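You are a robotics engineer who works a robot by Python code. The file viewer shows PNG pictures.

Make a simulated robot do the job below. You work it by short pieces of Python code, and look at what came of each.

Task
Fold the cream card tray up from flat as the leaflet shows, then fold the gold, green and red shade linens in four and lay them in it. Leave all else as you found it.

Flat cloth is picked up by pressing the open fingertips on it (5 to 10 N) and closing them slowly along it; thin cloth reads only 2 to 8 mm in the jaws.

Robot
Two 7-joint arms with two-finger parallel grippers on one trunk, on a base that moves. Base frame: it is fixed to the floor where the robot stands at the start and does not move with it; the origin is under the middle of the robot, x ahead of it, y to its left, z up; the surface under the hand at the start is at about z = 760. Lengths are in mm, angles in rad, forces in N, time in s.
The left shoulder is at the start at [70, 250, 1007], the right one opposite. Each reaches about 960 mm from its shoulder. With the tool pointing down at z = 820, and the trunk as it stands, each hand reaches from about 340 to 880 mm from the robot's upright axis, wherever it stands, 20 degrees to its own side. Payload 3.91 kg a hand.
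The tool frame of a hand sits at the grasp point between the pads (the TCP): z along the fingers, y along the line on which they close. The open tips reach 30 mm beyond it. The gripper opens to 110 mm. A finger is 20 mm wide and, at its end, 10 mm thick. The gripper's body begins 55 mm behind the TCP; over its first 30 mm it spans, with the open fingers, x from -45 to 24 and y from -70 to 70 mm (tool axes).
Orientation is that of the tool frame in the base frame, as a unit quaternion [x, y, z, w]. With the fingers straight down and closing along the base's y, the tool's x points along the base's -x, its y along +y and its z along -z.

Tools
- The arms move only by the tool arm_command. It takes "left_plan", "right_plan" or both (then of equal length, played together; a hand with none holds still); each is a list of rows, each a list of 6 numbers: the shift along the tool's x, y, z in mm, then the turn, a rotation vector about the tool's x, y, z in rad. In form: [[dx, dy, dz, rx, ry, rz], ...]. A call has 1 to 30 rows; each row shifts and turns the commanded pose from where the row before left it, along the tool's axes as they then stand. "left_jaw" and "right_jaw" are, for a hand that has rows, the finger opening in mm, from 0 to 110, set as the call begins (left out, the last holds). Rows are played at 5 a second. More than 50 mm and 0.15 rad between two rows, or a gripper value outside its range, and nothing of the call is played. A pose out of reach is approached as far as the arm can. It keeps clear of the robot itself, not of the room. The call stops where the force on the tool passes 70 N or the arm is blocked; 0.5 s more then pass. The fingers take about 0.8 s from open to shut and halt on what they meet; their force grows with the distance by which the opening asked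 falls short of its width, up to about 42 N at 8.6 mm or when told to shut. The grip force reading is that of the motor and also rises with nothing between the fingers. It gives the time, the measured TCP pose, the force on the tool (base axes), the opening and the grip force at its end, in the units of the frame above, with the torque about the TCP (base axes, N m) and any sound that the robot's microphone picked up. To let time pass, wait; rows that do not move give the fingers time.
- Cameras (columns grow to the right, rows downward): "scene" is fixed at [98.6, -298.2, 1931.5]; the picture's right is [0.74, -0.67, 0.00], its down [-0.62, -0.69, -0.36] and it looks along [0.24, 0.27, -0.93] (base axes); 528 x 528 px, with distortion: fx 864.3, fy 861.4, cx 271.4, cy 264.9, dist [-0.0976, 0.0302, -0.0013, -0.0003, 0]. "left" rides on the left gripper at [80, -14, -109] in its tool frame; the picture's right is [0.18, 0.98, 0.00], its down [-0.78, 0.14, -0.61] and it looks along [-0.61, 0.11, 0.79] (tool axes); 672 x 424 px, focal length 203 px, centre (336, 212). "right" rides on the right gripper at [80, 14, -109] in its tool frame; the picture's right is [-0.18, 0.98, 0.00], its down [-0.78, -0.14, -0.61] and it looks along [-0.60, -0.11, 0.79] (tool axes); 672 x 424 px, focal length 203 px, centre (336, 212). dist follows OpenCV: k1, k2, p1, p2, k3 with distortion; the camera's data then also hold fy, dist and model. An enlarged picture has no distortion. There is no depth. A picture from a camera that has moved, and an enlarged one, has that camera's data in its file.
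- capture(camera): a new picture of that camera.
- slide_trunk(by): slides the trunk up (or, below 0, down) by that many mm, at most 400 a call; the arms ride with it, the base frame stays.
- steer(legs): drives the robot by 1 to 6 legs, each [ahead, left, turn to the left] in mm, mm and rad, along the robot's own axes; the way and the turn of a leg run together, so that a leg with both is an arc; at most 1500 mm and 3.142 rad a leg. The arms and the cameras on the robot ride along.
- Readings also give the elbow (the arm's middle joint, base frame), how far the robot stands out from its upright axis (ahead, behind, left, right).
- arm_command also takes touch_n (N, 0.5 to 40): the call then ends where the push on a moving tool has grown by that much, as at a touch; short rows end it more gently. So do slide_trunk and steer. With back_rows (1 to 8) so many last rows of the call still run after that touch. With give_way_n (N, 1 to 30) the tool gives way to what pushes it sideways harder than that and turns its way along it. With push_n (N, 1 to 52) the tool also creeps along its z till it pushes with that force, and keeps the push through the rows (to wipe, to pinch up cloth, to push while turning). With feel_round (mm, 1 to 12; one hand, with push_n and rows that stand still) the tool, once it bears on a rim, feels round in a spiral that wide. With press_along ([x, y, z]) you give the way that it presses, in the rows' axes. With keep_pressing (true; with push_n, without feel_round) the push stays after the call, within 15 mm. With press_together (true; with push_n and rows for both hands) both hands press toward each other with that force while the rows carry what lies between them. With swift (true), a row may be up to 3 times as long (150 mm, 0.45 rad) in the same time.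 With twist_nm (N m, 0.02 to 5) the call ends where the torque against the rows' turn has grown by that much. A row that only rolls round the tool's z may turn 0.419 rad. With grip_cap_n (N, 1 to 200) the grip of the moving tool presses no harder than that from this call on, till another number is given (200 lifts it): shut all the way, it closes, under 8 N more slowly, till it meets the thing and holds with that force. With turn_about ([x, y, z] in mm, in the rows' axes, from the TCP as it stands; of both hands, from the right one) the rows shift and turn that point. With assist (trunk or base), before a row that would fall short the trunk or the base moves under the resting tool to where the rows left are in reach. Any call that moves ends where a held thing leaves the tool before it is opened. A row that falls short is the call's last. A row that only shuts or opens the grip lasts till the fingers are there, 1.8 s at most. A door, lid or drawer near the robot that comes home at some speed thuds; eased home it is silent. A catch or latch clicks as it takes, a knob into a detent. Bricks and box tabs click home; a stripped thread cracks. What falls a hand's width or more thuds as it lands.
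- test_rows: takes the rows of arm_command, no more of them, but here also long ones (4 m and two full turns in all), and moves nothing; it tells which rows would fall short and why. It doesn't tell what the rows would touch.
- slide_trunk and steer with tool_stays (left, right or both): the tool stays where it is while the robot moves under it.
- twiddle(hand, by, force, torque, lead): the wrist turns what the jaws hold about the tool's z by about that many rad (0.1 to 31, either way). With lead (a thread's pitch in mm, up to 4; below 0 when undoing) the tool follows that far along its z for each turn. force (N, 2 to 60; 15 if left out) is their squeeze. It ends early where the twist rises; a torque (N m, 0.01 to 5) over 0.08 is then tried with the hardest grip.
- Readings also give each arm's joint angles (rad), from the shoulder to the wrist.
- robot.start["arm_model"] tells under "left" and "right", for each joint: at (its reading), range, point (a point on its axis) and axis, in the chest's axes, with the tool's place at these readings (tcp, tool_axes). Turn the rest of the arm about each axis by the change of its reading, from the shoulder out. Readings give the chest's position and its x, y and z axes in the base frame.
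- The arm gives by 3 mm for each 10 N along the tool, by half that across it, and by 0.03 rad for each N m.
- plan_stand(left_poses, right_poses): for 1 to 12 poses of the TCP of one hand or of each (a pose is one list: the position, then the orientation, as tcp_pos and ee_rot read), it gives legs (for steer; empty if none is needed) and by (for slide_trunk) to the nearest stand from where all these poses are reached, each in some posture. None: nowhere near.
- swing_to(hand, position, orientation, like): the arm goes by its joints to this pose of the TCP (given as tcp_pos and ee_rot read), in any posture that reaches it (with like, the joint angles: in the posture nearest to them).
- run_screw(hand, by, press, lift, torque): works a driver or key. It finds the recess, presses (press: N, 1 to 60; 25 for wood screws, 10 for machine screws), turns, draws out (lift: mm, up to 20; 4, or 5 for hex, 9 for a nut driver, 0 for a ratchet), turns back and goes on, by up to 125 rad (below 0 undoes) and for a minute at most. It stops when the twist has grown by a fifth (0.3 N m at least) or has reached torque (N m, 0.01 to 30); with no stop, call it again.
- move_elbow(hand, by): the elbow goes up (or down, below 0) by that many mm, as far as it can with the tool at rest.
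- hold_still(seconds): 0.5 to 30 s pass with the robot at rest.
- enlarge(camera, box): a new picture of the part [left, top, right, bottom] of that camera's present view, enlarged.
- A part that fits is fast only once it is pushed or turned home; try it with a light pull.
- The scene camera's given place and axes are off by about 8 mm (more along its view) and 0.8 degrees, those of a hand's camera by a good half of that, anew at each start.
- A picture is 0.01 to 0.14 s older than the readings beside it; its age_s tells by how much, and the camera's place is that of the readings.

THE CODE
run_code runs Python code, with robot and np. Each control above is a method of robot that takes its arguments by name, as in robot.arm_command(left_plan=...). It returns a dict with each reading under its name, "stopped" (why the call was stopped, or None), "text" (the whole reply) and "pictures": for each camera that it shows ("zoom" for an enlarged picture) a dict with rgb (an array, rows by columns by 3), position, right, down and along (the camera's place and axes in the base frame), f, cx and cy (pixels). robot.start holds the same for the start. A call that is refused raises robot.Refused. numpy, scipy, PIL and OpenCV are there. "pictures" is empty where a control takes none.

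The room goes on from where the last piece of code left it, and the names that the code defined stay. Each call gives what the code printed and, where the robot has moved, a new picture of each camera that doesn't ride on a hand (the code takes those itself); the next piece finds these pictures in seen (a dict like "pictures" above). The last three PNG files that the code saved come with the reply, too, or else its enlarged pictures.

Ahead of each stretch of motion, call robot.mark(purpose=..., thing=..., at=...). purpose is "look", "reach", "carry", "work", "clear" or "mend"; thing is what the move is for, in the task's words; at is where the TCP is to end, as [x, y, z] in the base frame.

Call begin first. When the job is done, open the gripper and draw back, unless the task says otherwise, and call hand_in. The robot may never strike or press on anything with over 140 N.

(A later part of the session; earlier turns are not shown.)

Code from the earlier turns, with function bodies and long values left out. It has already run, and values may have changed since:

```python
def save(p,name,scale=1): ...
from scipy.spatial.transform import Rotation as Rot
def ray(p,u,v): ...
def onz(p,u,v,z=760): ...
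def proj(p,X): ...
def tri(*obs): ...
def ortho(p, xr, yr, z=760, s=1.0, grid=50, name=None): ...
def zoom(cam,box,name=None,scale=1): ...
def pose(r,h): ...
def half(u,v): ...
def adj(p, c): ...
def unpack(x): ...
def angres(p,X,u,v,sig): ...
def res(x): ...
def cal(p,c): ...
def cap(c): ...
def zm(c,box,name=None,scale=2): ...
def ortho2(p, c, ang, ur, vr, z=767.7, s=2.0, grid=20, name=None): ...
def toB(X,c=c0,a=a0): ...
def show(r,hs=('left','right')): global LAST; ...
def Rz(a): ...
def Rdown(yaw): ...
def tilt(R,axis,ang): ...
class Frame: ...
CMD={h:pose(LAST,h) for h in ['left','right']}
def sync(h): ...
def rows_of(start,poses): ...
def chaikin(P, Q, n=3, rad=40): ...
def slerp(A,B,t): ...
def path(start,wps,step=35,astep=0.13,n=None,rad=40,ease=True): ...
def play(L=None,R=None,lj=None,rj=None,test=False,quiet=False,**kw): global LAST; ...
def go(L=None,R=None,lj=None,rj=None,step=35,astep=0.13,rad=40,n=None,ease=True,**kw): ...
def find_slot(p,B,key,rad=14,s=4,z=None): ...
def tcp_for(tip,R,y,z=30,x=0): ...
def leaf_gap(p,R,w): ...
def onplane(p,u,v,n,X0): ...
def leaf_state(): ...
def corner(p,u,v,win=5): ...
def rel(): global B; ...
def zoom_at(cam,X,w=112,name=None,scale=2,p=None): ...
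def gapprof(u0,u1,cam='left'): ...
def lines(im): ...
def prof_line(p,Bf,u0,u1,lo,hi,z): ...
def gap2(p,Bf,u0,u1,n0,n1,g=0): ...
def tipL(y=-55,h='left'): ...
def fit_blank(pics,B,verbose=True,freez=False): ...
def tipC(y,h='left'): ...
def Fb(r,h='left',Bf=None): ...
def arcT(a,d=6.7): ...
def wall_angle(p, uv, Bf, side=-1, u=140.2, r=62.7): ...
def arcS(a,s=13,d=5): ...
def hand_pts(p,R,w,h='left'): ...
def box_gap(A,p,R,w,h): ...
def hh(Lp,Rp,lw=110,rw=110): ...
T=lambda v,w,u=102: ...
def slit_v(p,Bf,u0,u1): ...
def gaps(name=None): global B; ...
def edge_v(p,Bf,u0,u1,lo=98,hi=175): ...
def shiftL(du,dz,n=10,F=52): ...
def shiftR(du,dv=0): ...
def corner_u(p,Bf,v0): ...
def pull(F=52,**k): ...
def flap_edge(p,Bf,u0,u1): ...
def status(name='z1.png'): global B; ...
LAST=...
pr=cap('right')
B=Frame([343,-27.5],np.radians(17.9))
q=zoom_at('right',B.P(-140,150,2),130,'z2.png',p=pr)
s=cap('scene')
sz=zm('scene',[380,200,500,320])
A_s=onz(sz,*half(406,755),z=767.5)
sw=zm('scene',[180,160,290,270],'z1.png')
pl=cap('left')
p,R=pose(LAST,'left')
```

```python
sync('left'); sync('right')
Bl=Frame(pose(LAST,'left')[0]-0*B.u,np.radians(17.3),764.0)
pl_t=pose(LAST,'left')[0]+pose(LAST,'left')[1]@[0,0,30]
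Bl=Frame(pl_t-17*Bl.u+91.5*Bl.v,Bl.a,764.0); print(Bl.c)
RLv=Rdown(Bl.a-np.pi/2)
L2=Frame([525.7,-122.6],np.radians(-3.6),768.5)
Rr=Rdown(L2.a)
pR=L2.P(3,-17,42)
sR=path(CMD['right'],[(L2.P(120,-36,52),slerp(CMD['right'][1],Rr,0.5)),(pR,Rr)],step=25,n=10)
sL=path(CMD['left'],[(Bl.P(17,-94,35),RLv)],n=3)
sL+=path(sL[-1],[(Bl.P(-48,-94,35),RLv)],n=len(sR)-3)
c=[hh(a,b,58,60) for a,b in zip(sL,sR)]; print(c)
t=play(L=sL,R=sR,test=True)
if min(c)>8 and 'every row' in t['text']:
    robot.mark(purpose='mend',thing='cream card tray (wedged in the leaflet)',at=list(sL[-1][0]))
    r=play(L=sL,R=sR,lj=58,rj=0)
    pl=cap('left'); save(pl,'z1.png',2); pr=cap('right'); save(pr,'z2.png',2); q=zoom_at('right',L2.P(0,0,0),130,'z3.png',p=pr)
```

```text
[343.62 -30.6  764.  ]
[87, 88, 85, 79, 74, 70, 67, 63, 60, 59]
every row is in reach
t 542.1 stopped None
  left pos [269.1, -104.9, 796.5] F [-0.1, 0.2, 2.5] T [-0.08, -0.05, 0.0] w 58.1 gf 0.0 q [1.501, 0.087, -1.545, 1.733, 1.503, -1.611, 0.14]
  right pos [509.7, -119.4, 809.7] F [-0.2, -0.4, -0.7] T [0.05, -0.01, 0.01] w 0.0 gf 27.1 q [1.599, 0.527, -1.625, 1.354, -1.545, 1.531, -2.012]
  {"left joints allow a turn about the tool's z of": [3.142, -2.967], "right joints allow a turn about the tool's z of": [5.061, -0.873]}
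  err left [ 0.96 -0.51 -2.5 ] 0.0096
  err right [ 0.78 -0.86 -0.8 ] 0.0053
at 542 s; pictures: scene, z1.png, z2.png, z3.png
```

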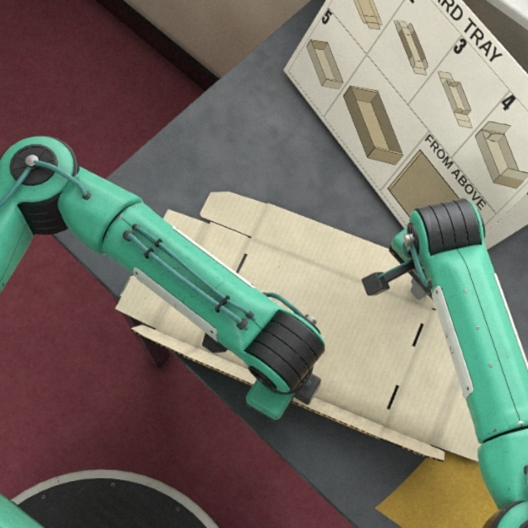

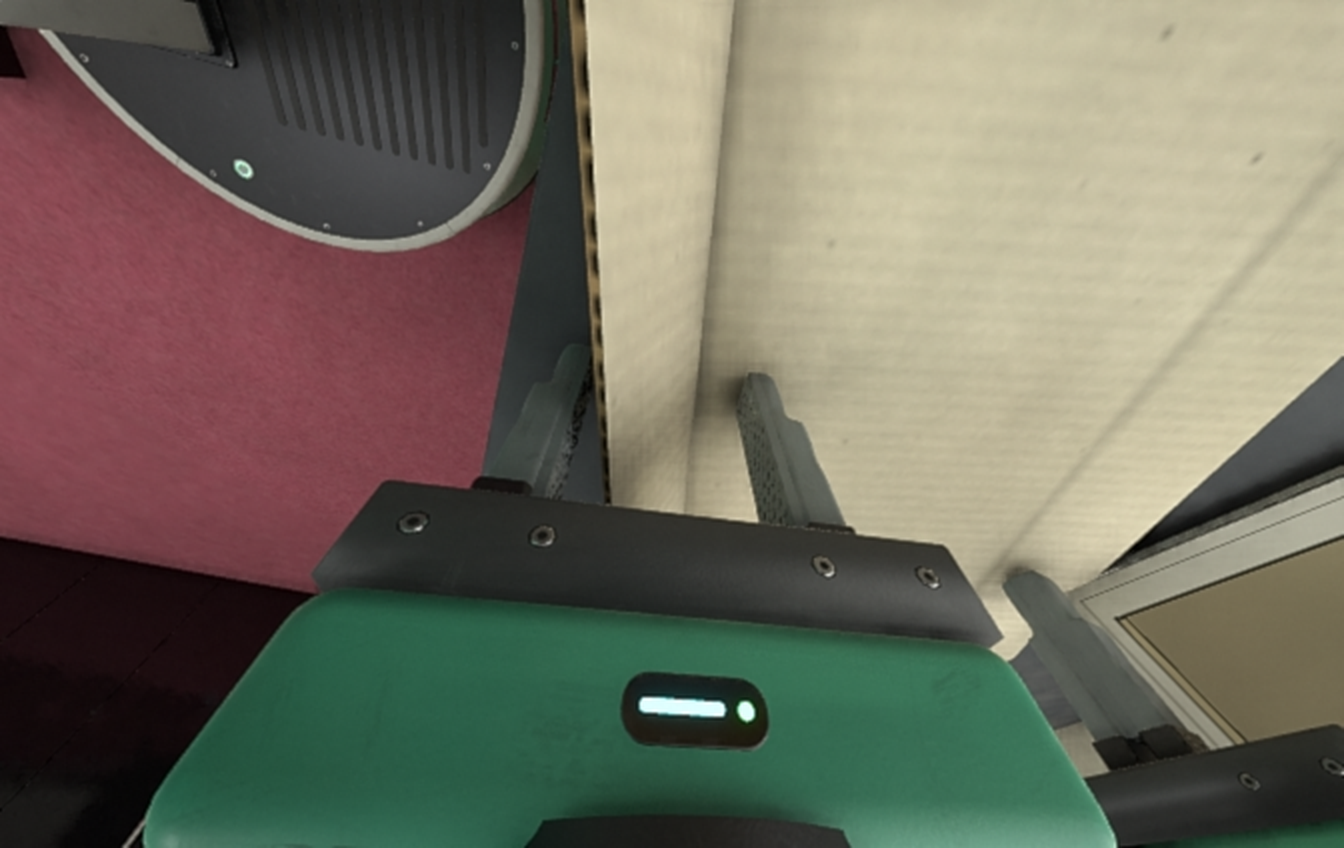

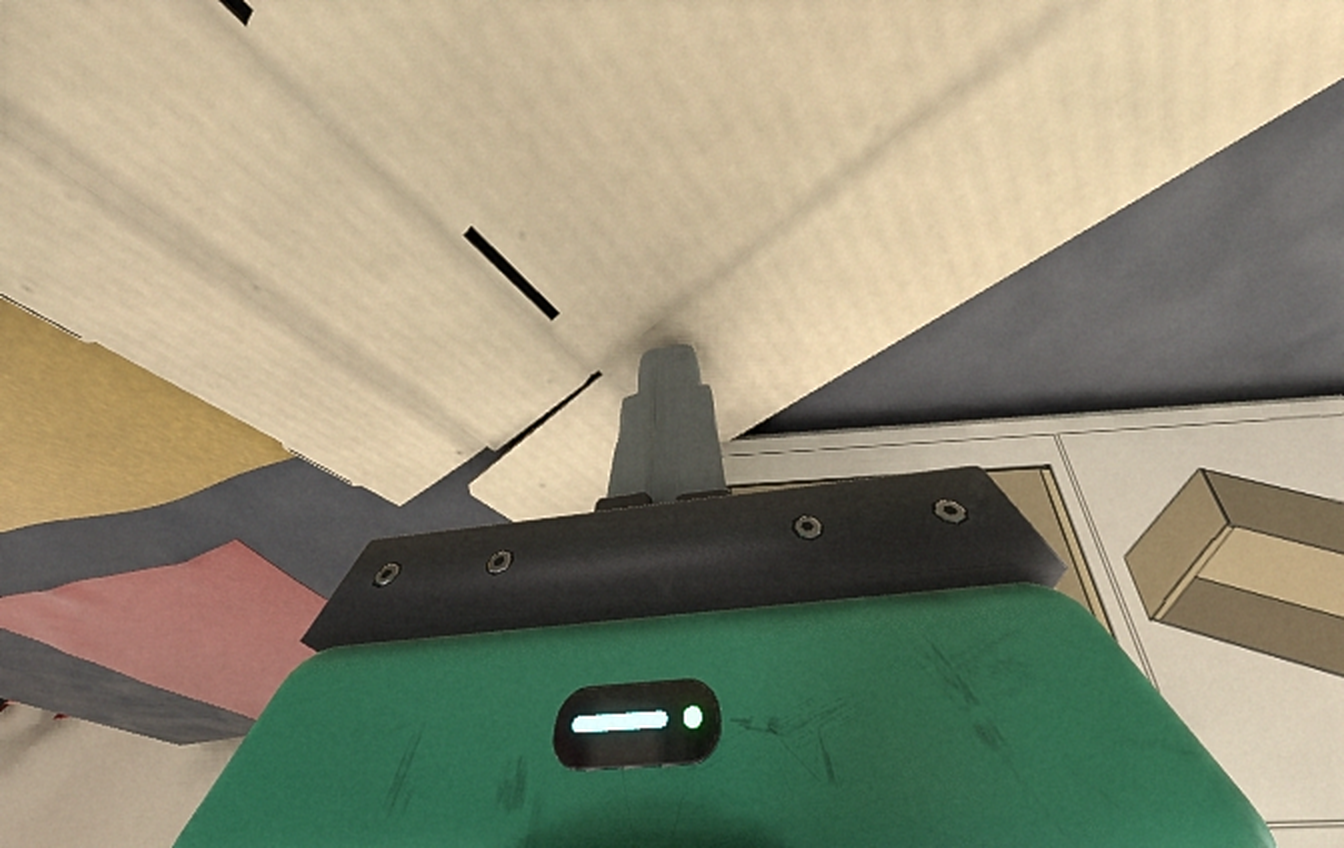

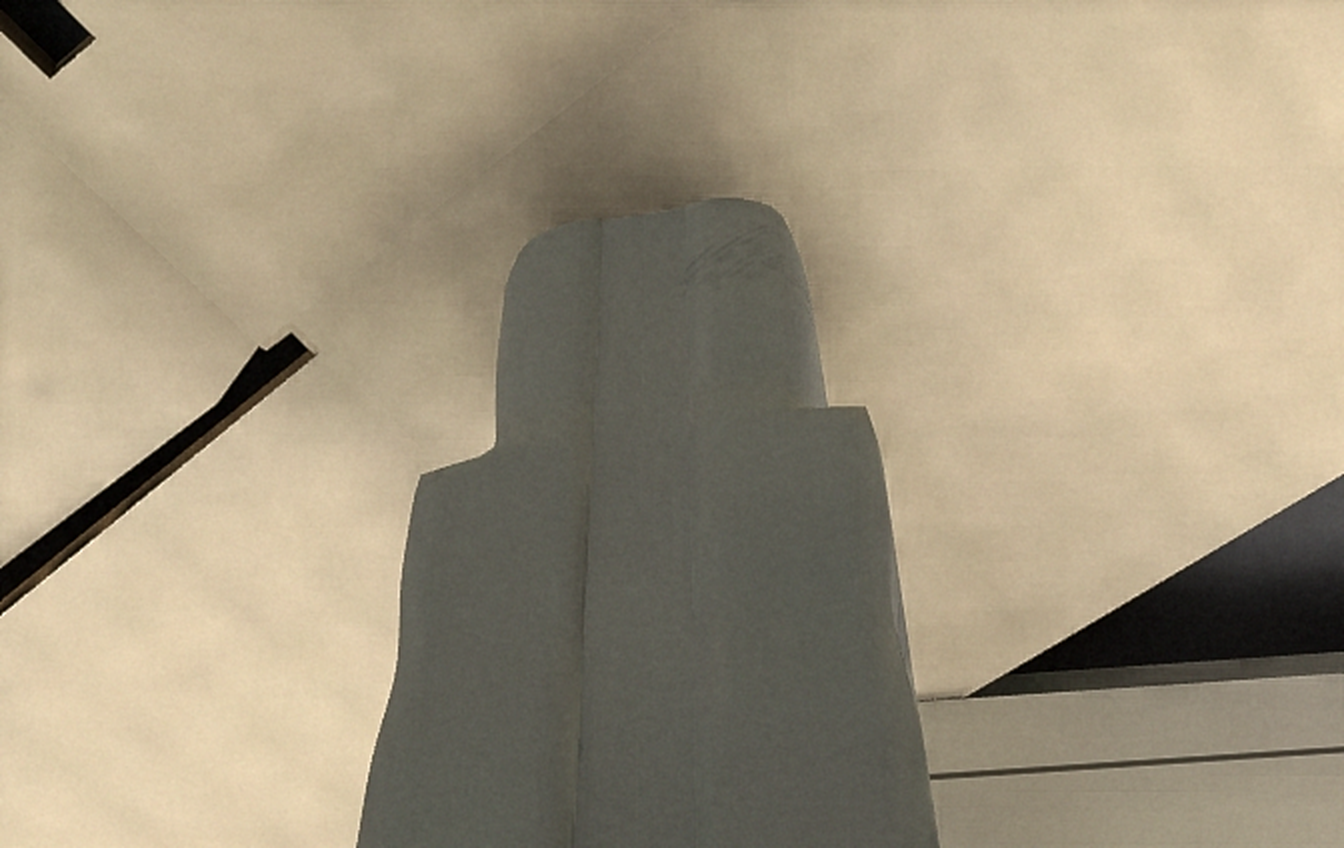

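```python
s=cap('scene')
X1=onz(s,418,334,z=766.5); X2=onz(s,394,397,z=766.5); X3=onz(s,242,265,z=766.5); print(X1,X2,X3)
d=X1-X2; a=np.arctan2(d[1],d[0]); Bg=Frame((X1+X2)/2+136.3*np.array([-np.sin(a),np.cos(a),0]),a)
B=fit_blank([s,zm('scene',[370,300,470,420])],Bg)
Br=fit_blank([pr],B,freez=True)
print(B.inv(pose(LAST,'left')[0]),B.inv(pose(LAST,'right')[0]))
sz=zm('scene',[360,380,528,528],'z1.png')
ql=zoom_at('left',np.array([558,-117,770]),110,'z2.png',p=pl)
for z in (768,772,776):
    A=onz(q,*half(920,702),z=z); Bp=onz(pr,*half(1340,396),z=z); d=Bp-A; print(z,A,np.degrees(np.arctan2(-d[0],d[1])))
print('left corner',onz(s,284,69,z=767.5))
print(wall_angle(s,(131,327),B),wall_angle(s,(444,451),B,u=-226.6,r=45))
```

```text
[ 467.48 -165.22  766.5 ] [ 379.22 -207.6   766.5 ] [350.43  78.9  766.5 ]
blank [365.28 -62.07] 24.73 z 766.5 n 4 res 0.47
too few slots [(-136.3, 48.55)]
[   1.34 -105.28   30.  ] [-112.5   107.18   43.2 ]
768 [ 560.72 -107.69  768.  ] -8.369505015472692
772 [ 557.2 -107.5  772. ] -8.369505015472699
776 [ 553.68 -107.31  776.  ] -8.369505015472681
left corner [619.1  288.69 767.5 ]
(np.float64(69.2), np.float64(55.5)) (np.float64(78.4), np.float64(3.2))
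at 542 s; pictures: z1.png, z2.png
```

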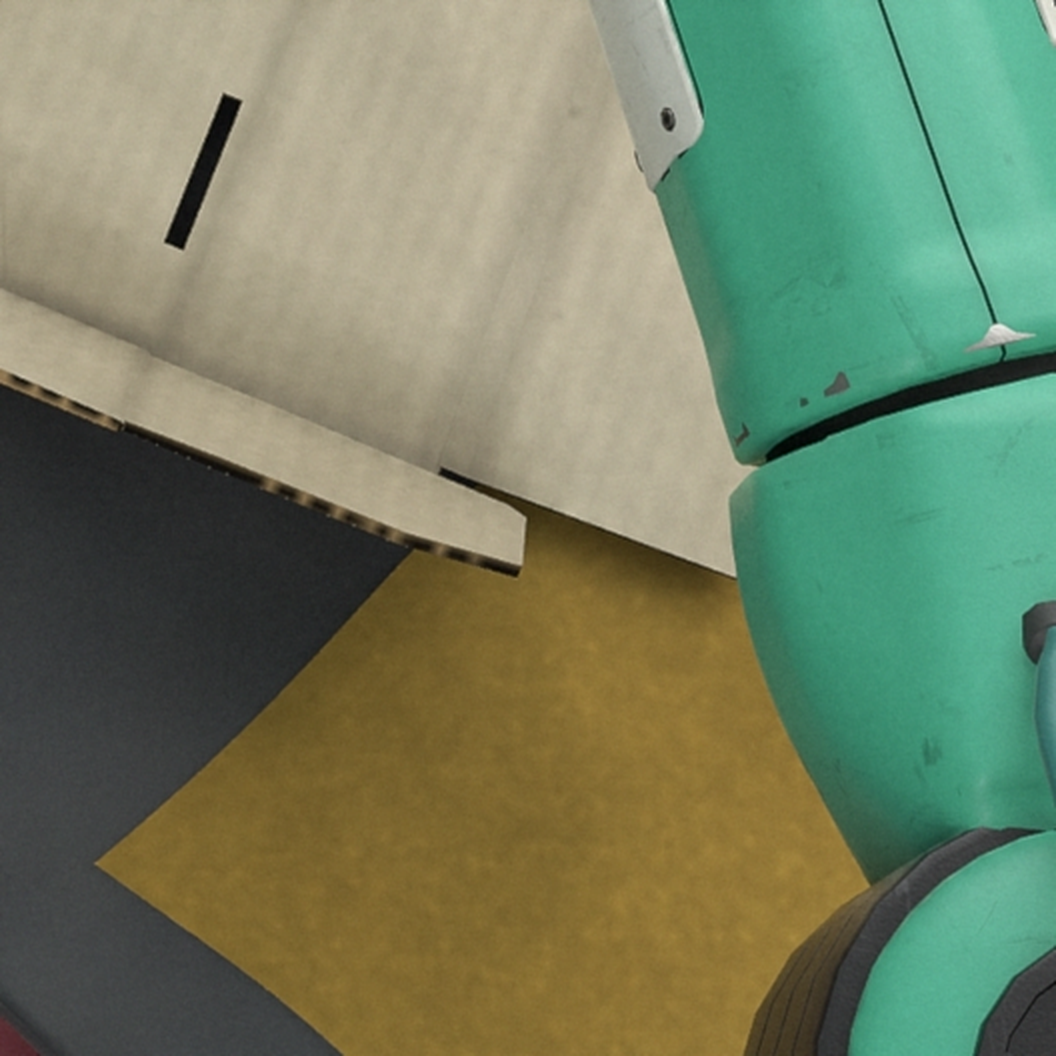

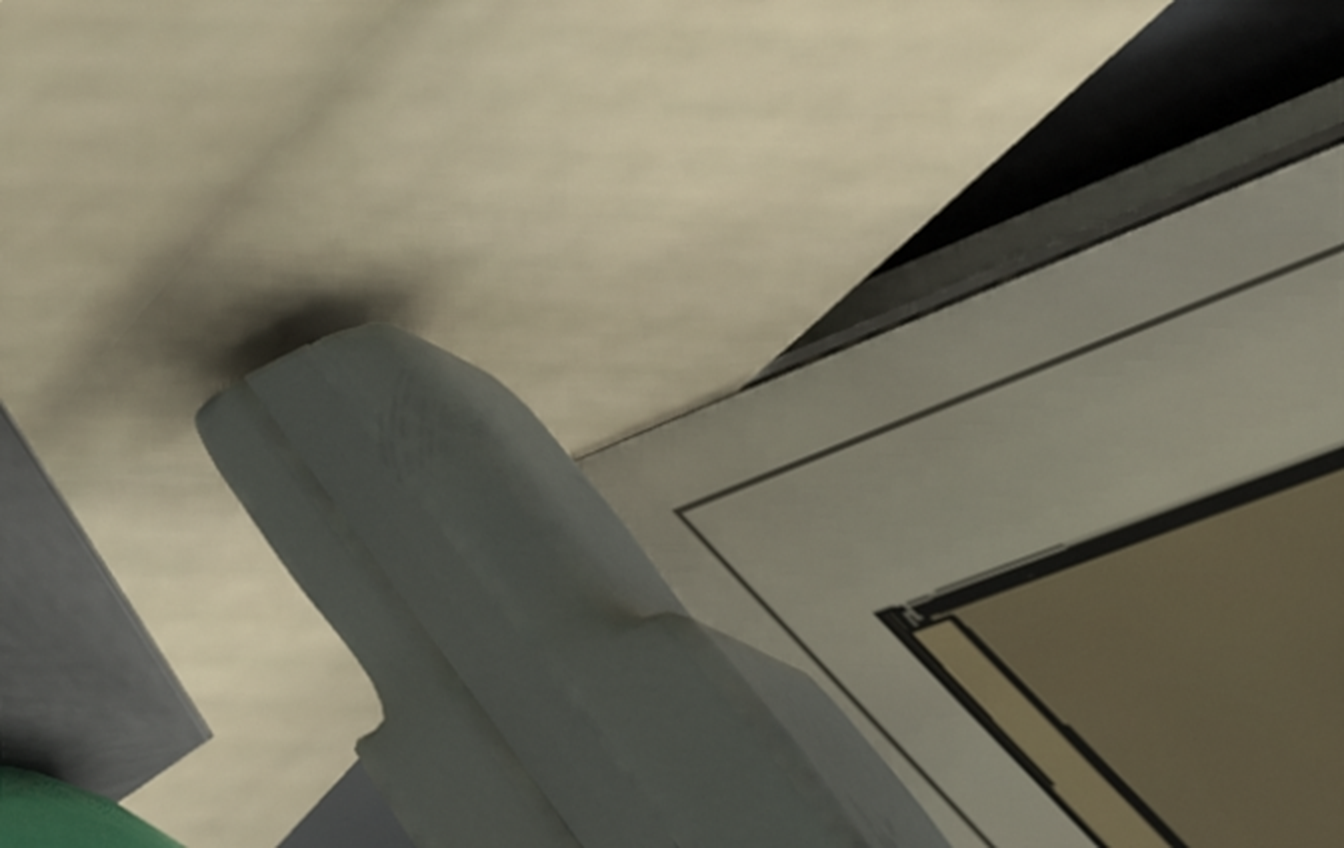

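```python
sync('left')
Bl=Frame(B.c+[-3,0,0],B.a,764.0); RLv=Rdown(Bl.a-np.pi/2); print(Bl.inv(CMD['left'][0]))
r=go(L=[(Bl.P(0,-94,35),RLv)],lj=0,n=5); print(Fb(r))
pl=cap('left'); pr=cap('right'); s=cap('scene')
B=fit_blank([s,zm('scene',[370,300,470,420])],B) or B
ql=zoom_at('left',B.P(-135,150,4),110,'z1.png',p=pl); q=zoom_at('right',B.P(-125,150,2),130,'z2.png',p=pr)
```

```text
[   0.08 -102.56   32.5 ]
t 543.6 stopped None
  left pos [277.1, -102.5, 798.8] F [-0.2, -3.0, -1.9] T [1.24, 0.65, -0.33] w 2.4 gf 42.2 q [1.497, 0.096, -1.536, 1.723, 1.492, -1.604, 0.236]
  {"left joints allow a turn about the tool's z of": [3.142, -2.793]}
  err left [ 0.19 -1.1  -0.2 ] 0.0106
[-2.64 -1.44 -1.9 ]
blank [364.4  -64.03] 23.79 z 766.5 n 4 res 0.81
at 544 s; pictures: scene, z1.png, z2.png
```

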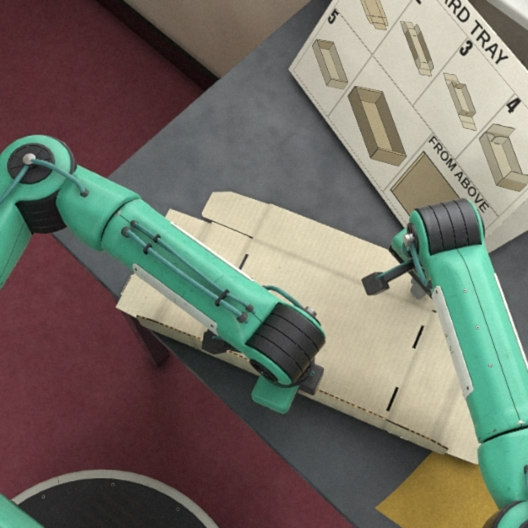

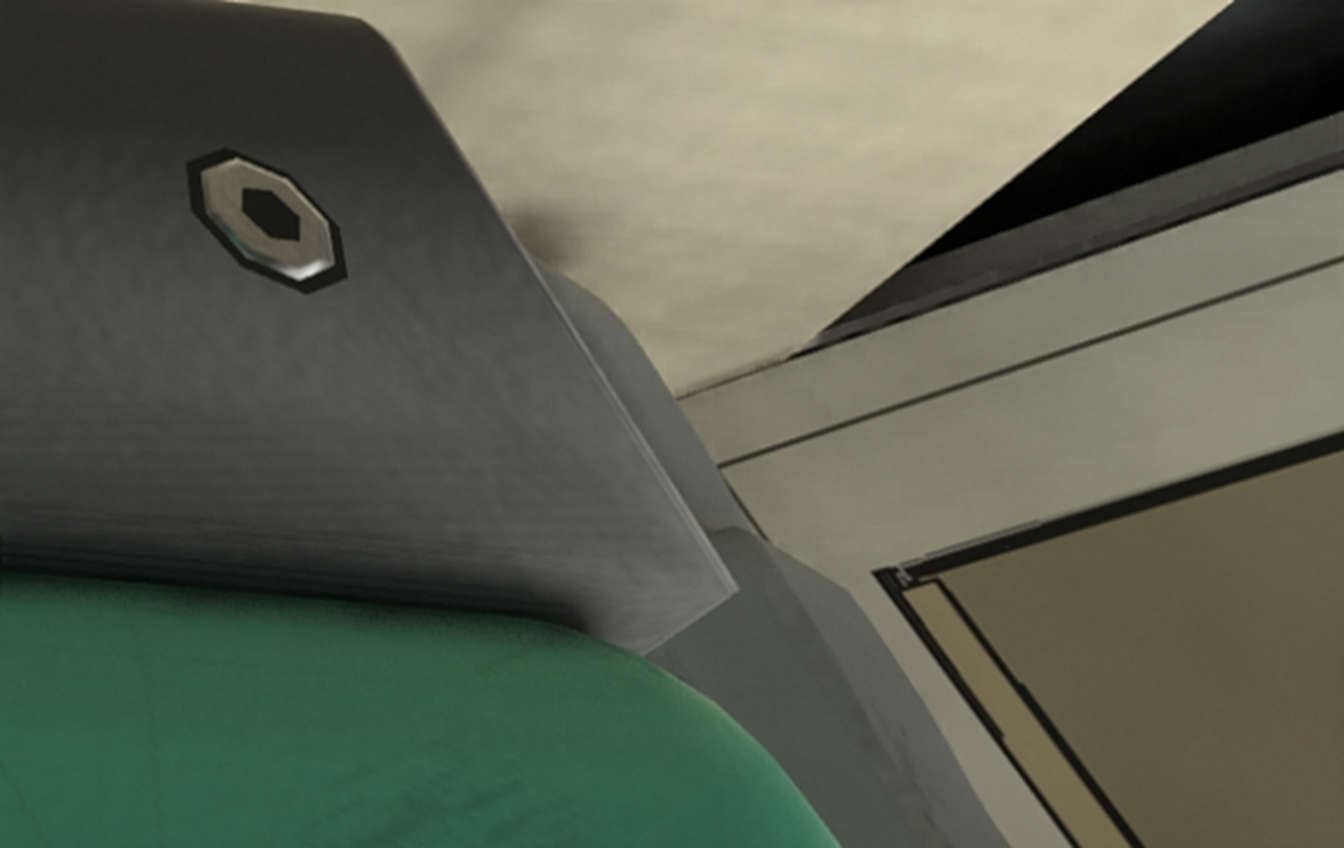

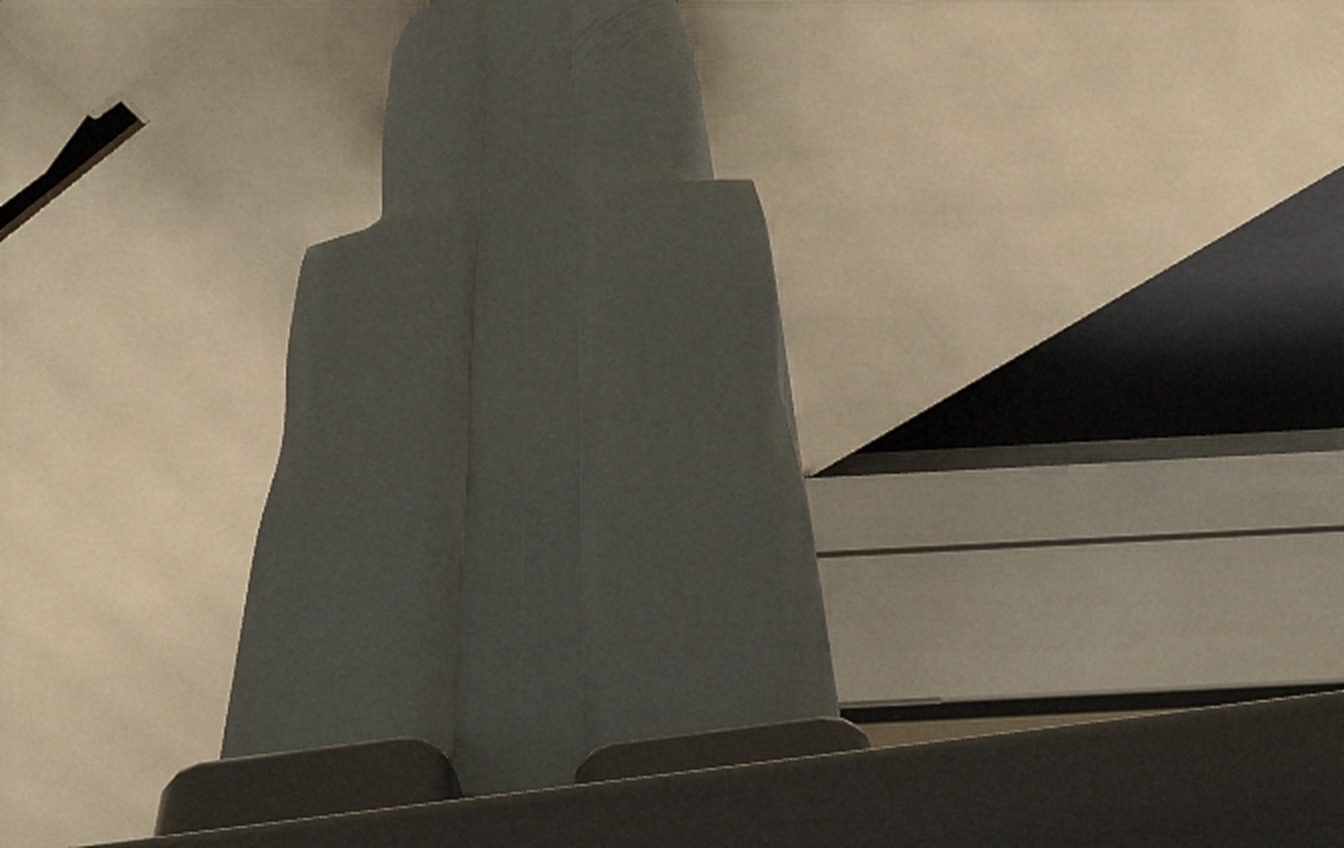

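```python
X,e=tri((ql,*half(792,357)),(q,*half(815,476))); print(X,e)
for z in (769,772,775):
    A=onz(q,*half(815,476),z=z); Bp=onz(q,*half(1340,451),z=z); d=Bp-A; print(z,A,np.degrees(np.arctan2(-d[0],d[1])))
A1=onz(ql,*half(792,357),z=768); A2=onz(ql,*half(718,467),z=774.2); A3=onz(ql,*half(873,571),z=786); print(A1,A2,A3)
print(onz(s,290,69,z=767.5))
```

```text
[ 555.14 -109.2   772.5 ] [3.0, 3.0]
769 [ 559.93 -106.63  769.  ] -10.40534269760766
772 [ 557.29 -106.51  772.  ] -10.405342697607848
775 [ 554.64 -106.39  775.  ] -10.405342697607907
[ 563.09 -114.2   768.  ] [ 564.85 -127.41  774.2 ] [ 570.7  -121.59  786.  ]
[626.23 282.31 767.5 ]
at 544 s; pictures: none, as the robot has not moved
```

```python
L2=Frame([553.5,-127.2],np.radians(-9.5),772); Rr=Rdown(L2.a); sync('right')
robot.mark(purpose='mend',thing='leaflet (hold its corner)',at=list(L2.P(5,-6,37)))
r=go(R=[(L2.P(5,-15,37.5),Rr)],n=3,step=20,quiet=True)
r=go(R=[(L2.P(5,2,37),Rr)],step=3,ease=False,touch_n=3)
print(L2.inv(pose(r,'right')[0]),Fb(r,'right',L2),Fb(r,'left',L2))
q=zoom_at('right',L2.P(10,0,2),130,'z2.png'); ql=zoom_at('left',L2.P(15,0,0),110,'z1.png')
```

```text
t 546.0 stopped stopped in row 3 (right hand): the force on the tool changed by as much as was asked; the commanded pose now lies on the row's line, as far along as the tool got
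  right pos [540.3, -119.4, 810.5] F [-0.1, -0.6, -0.4] T [0.08, 0.0, 0.01] w 0.0 gf 27.2 q [1.595, 0.475, -1.62, 1.21, -1.534, 1.545, -1.998]
  {"right joints allow a turn about the tool's z of": [5.061, -0.873], 'stopped in row 3 (right hand)': "the force on the tool changed by as much as was asked; the commanded pose now lies on the row's line, as far along as the tool got"}
  err right [-16.    3.2   1.5] 0.0093
[  5.51 -14.31  38.5 ] [-0.61  0.   -0.4 ] [ 0.35  1.46 -0.1 ]
at 546 s; pictures: scene, z2.png, z1.png
```

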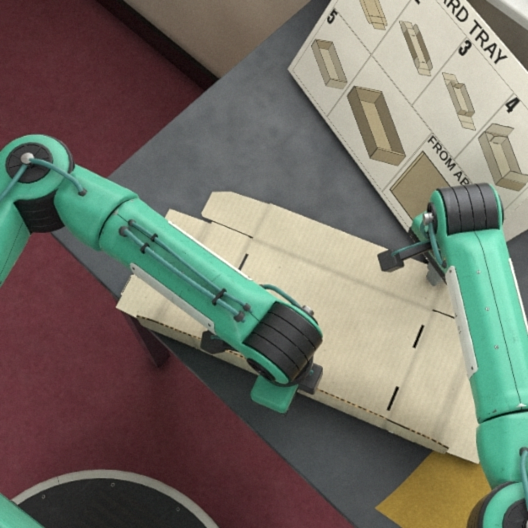

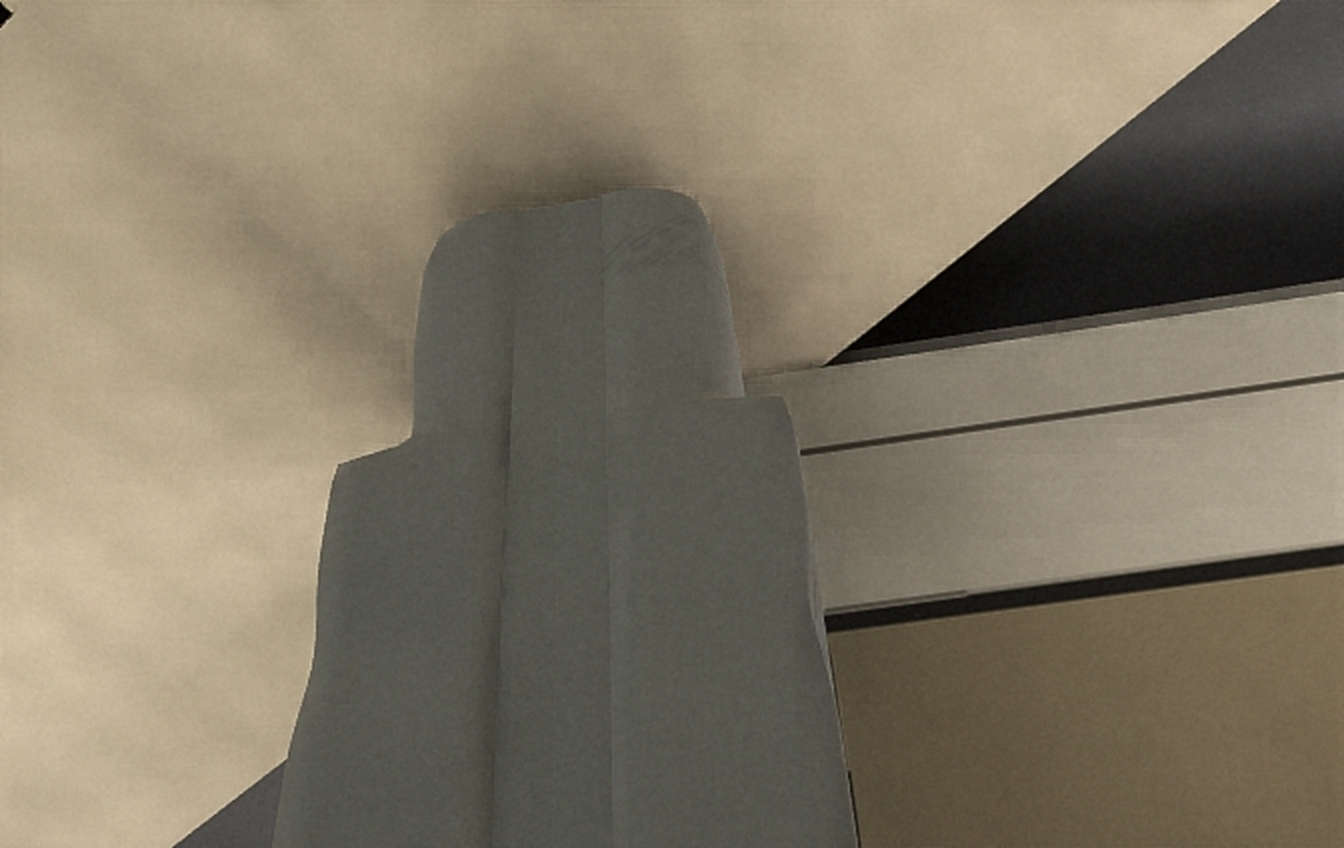

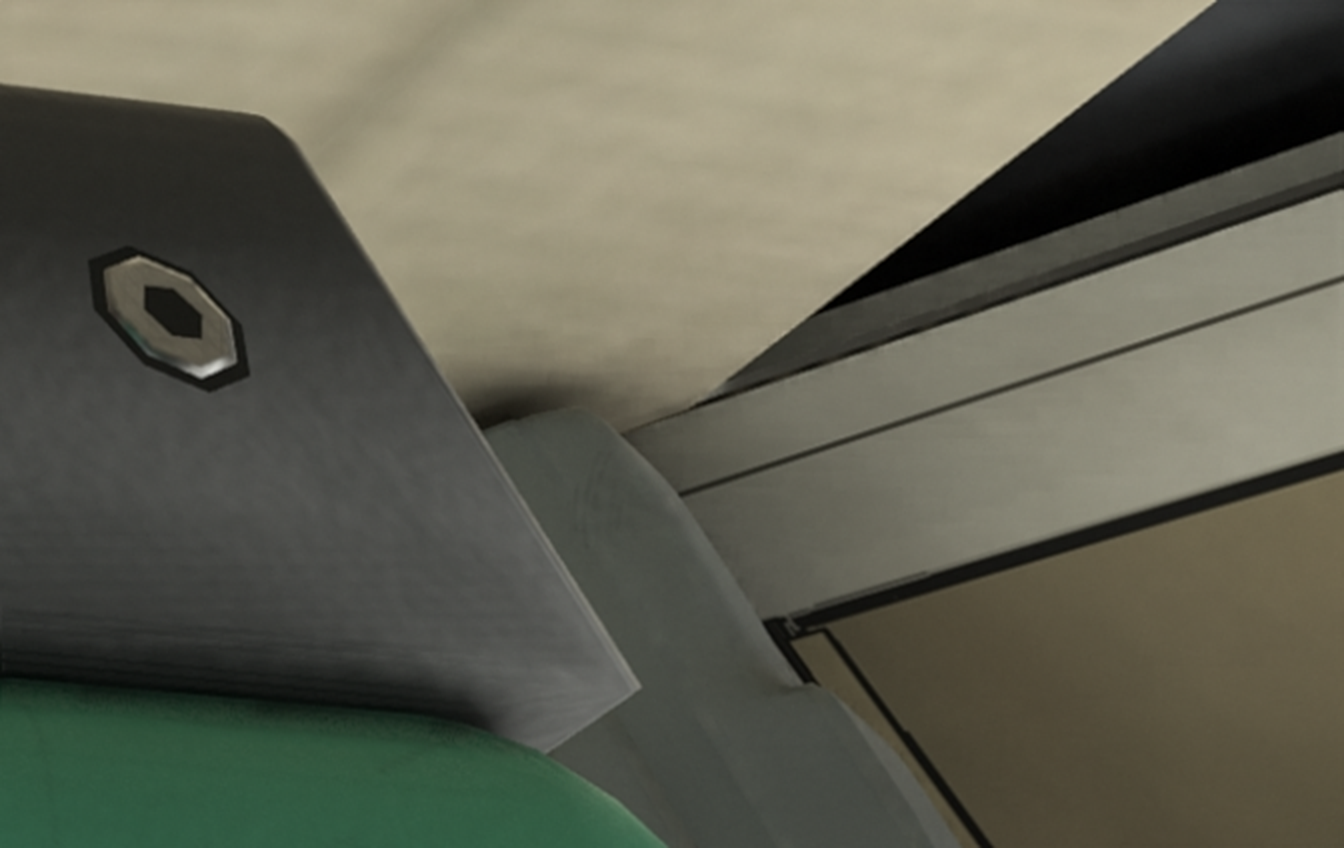

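```python
for z in (769,772,775,778): print(z,onz(q,*half(826,365),z=z))
print(onz(ql,*half(693,407),z=768),onz(ql,*half(764,621),z=786))
sz=zm('scene',[400,120,528,248],'z1.png'); pr=cap('right'); save(pr,'z2.png',2); pl=cap('left'); save(pl,'z3.png',2)
```

```text
769 [ 556.79 -104.53  769.  ]
772 [ 554.94 -104.28  772.  ]
775 [ 553.09 -104.03  775.  ]
778 [ 551.24 -103.78  778.  ]
[ 562.24 -112.05  768.  ] [ 569.77 -120.11  786.  ]
at 546 s; pictures: z1.png, z2.png, z3.png
```

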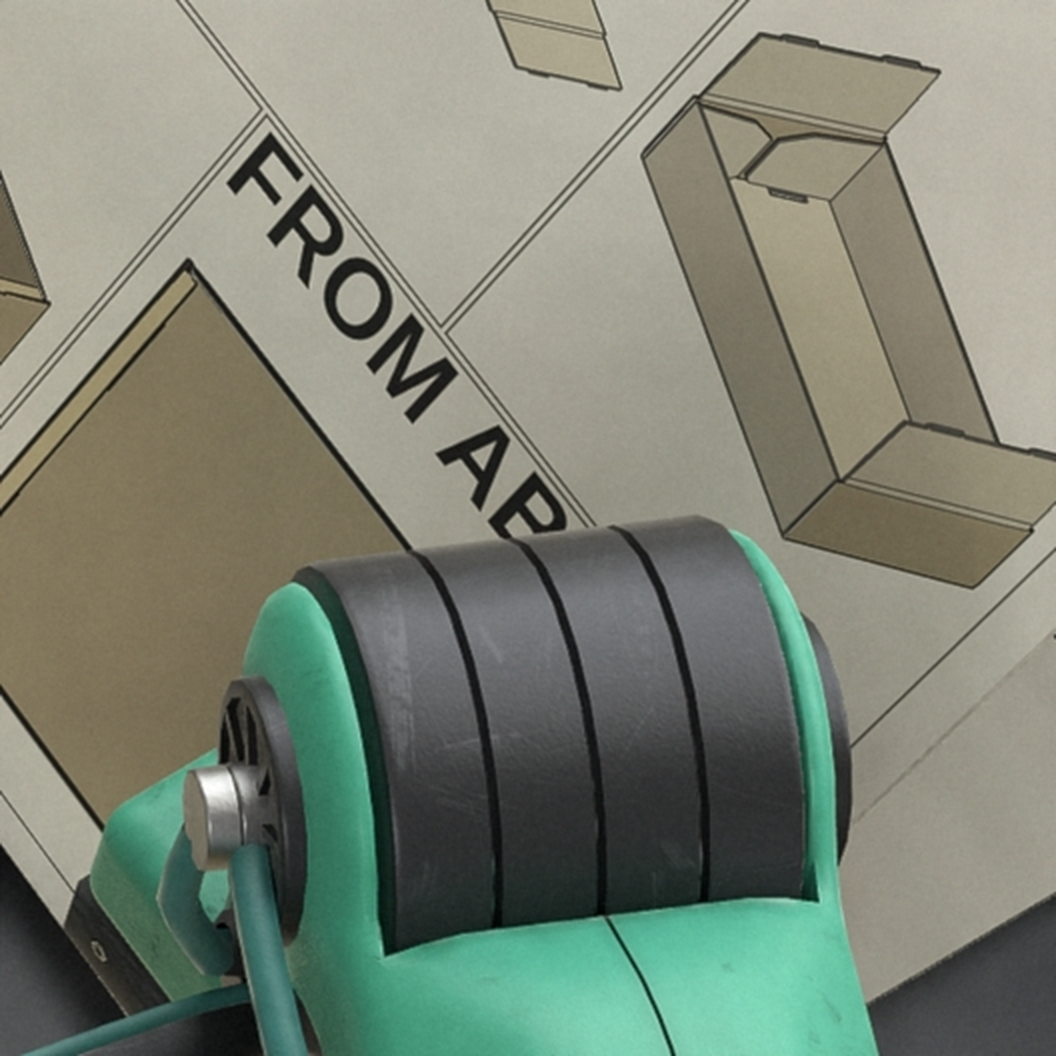

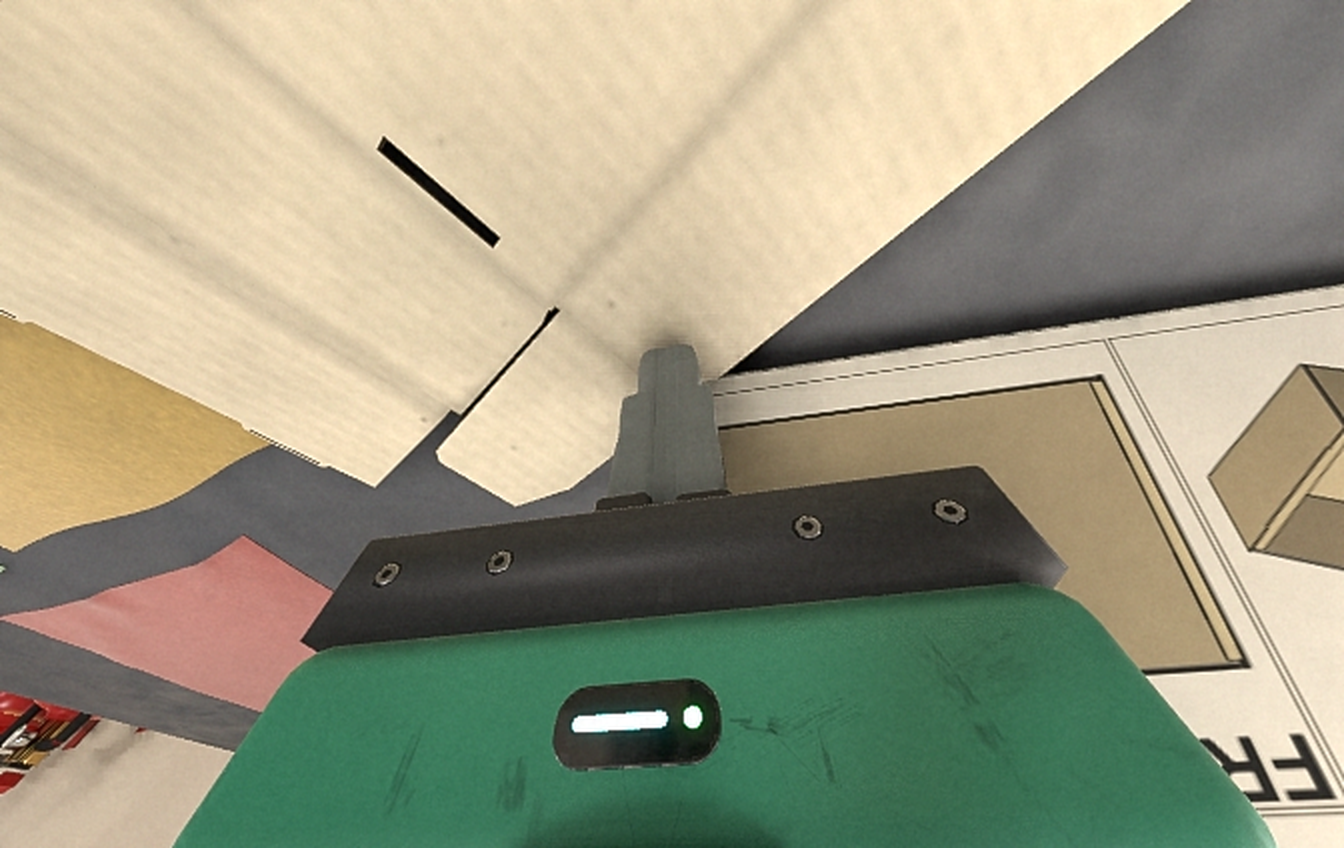

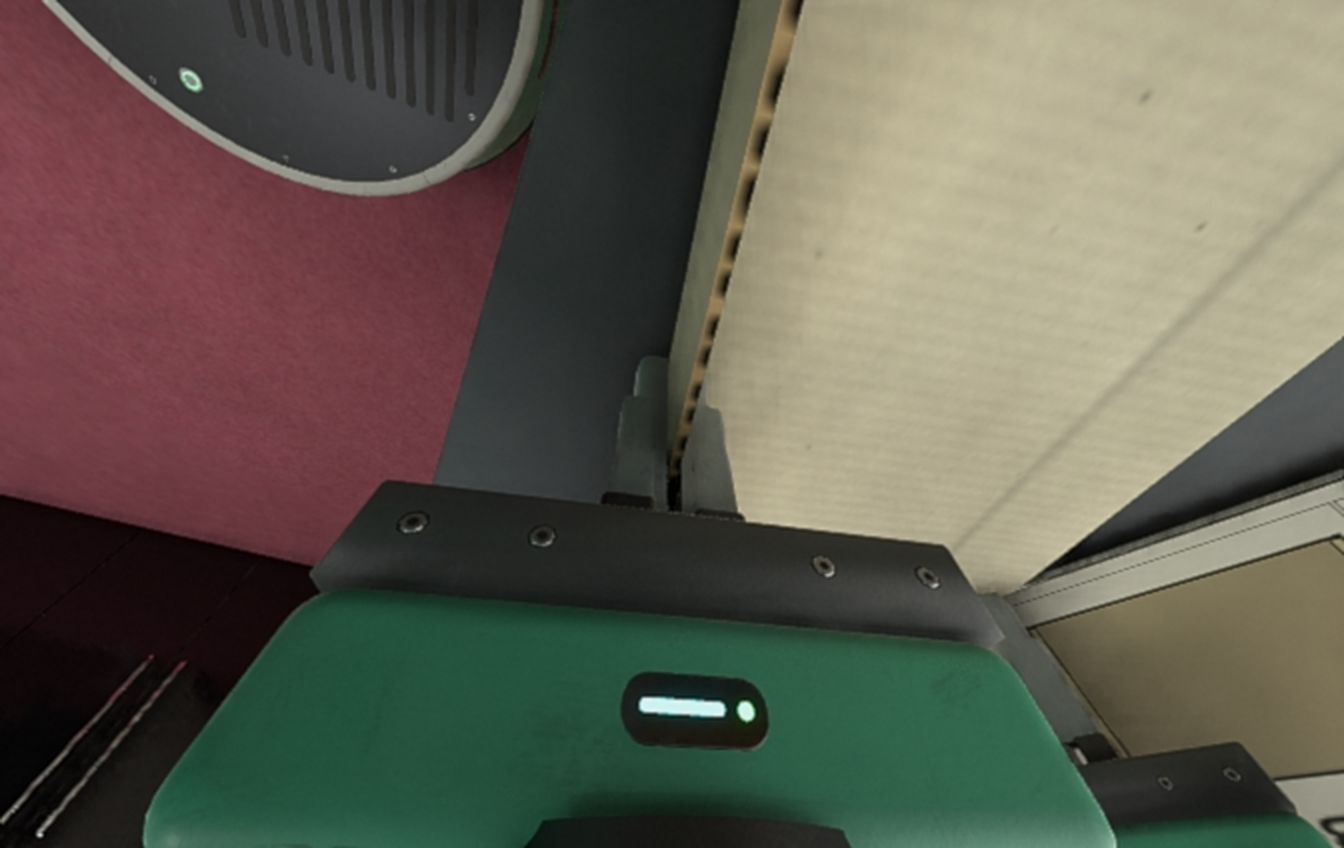

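```python
p,R=CMD['left']
robot.mark(purpose='mend',thing='cream card tray (wedged in the leaflet)',at=list(p+[-28,6,0]))
r=go(L=[(p+[-28,6,0],R)],step=4,ease=False,touch_n=35)
print(Fb(r,'right',L2),Fb(r,'left',L2),r['right_tcp_pos'],r['right_wrist_torque'])
pr=cap('right'); save(pr,'z2.png',2); ql=zoom_at('left',L2.P(15,-8,0),150,'z1.png')
```

```text
t 548.8 stopped stopped in row 8 (left hand): the force on the tool changed by as much as was asked; the commanded pose now lies on the row's line, as far along as the tool got
  left pos [261.4, -95.4, 800.1] F [6.2, -1.0, -0.9] T [-0.29, -0.35, -0.29] w 2.2 gf 42.3 q [1.503, 0.122, -1.541, 1.81, 1.45, -1.604, 0.278]
  {"left joints allow a turn about the tool's z of": [3.142, -2.793], 'stopped in row 8 (left hand)': "the force on the tool changed by as much as was asked; the commanded pose now lies on the row's line, as far along as the tool got"}
  err left [12.49 -0.    1.1 ] 0.0602
[-0.27 -5.23  2.3 ] [ 0.04  6.28 -0.9 ] [531.6, -113.9, 818.3] [0.07, 0.1, 0.01]
at 549 s; pictures: scene, z2.png, z1.png
```

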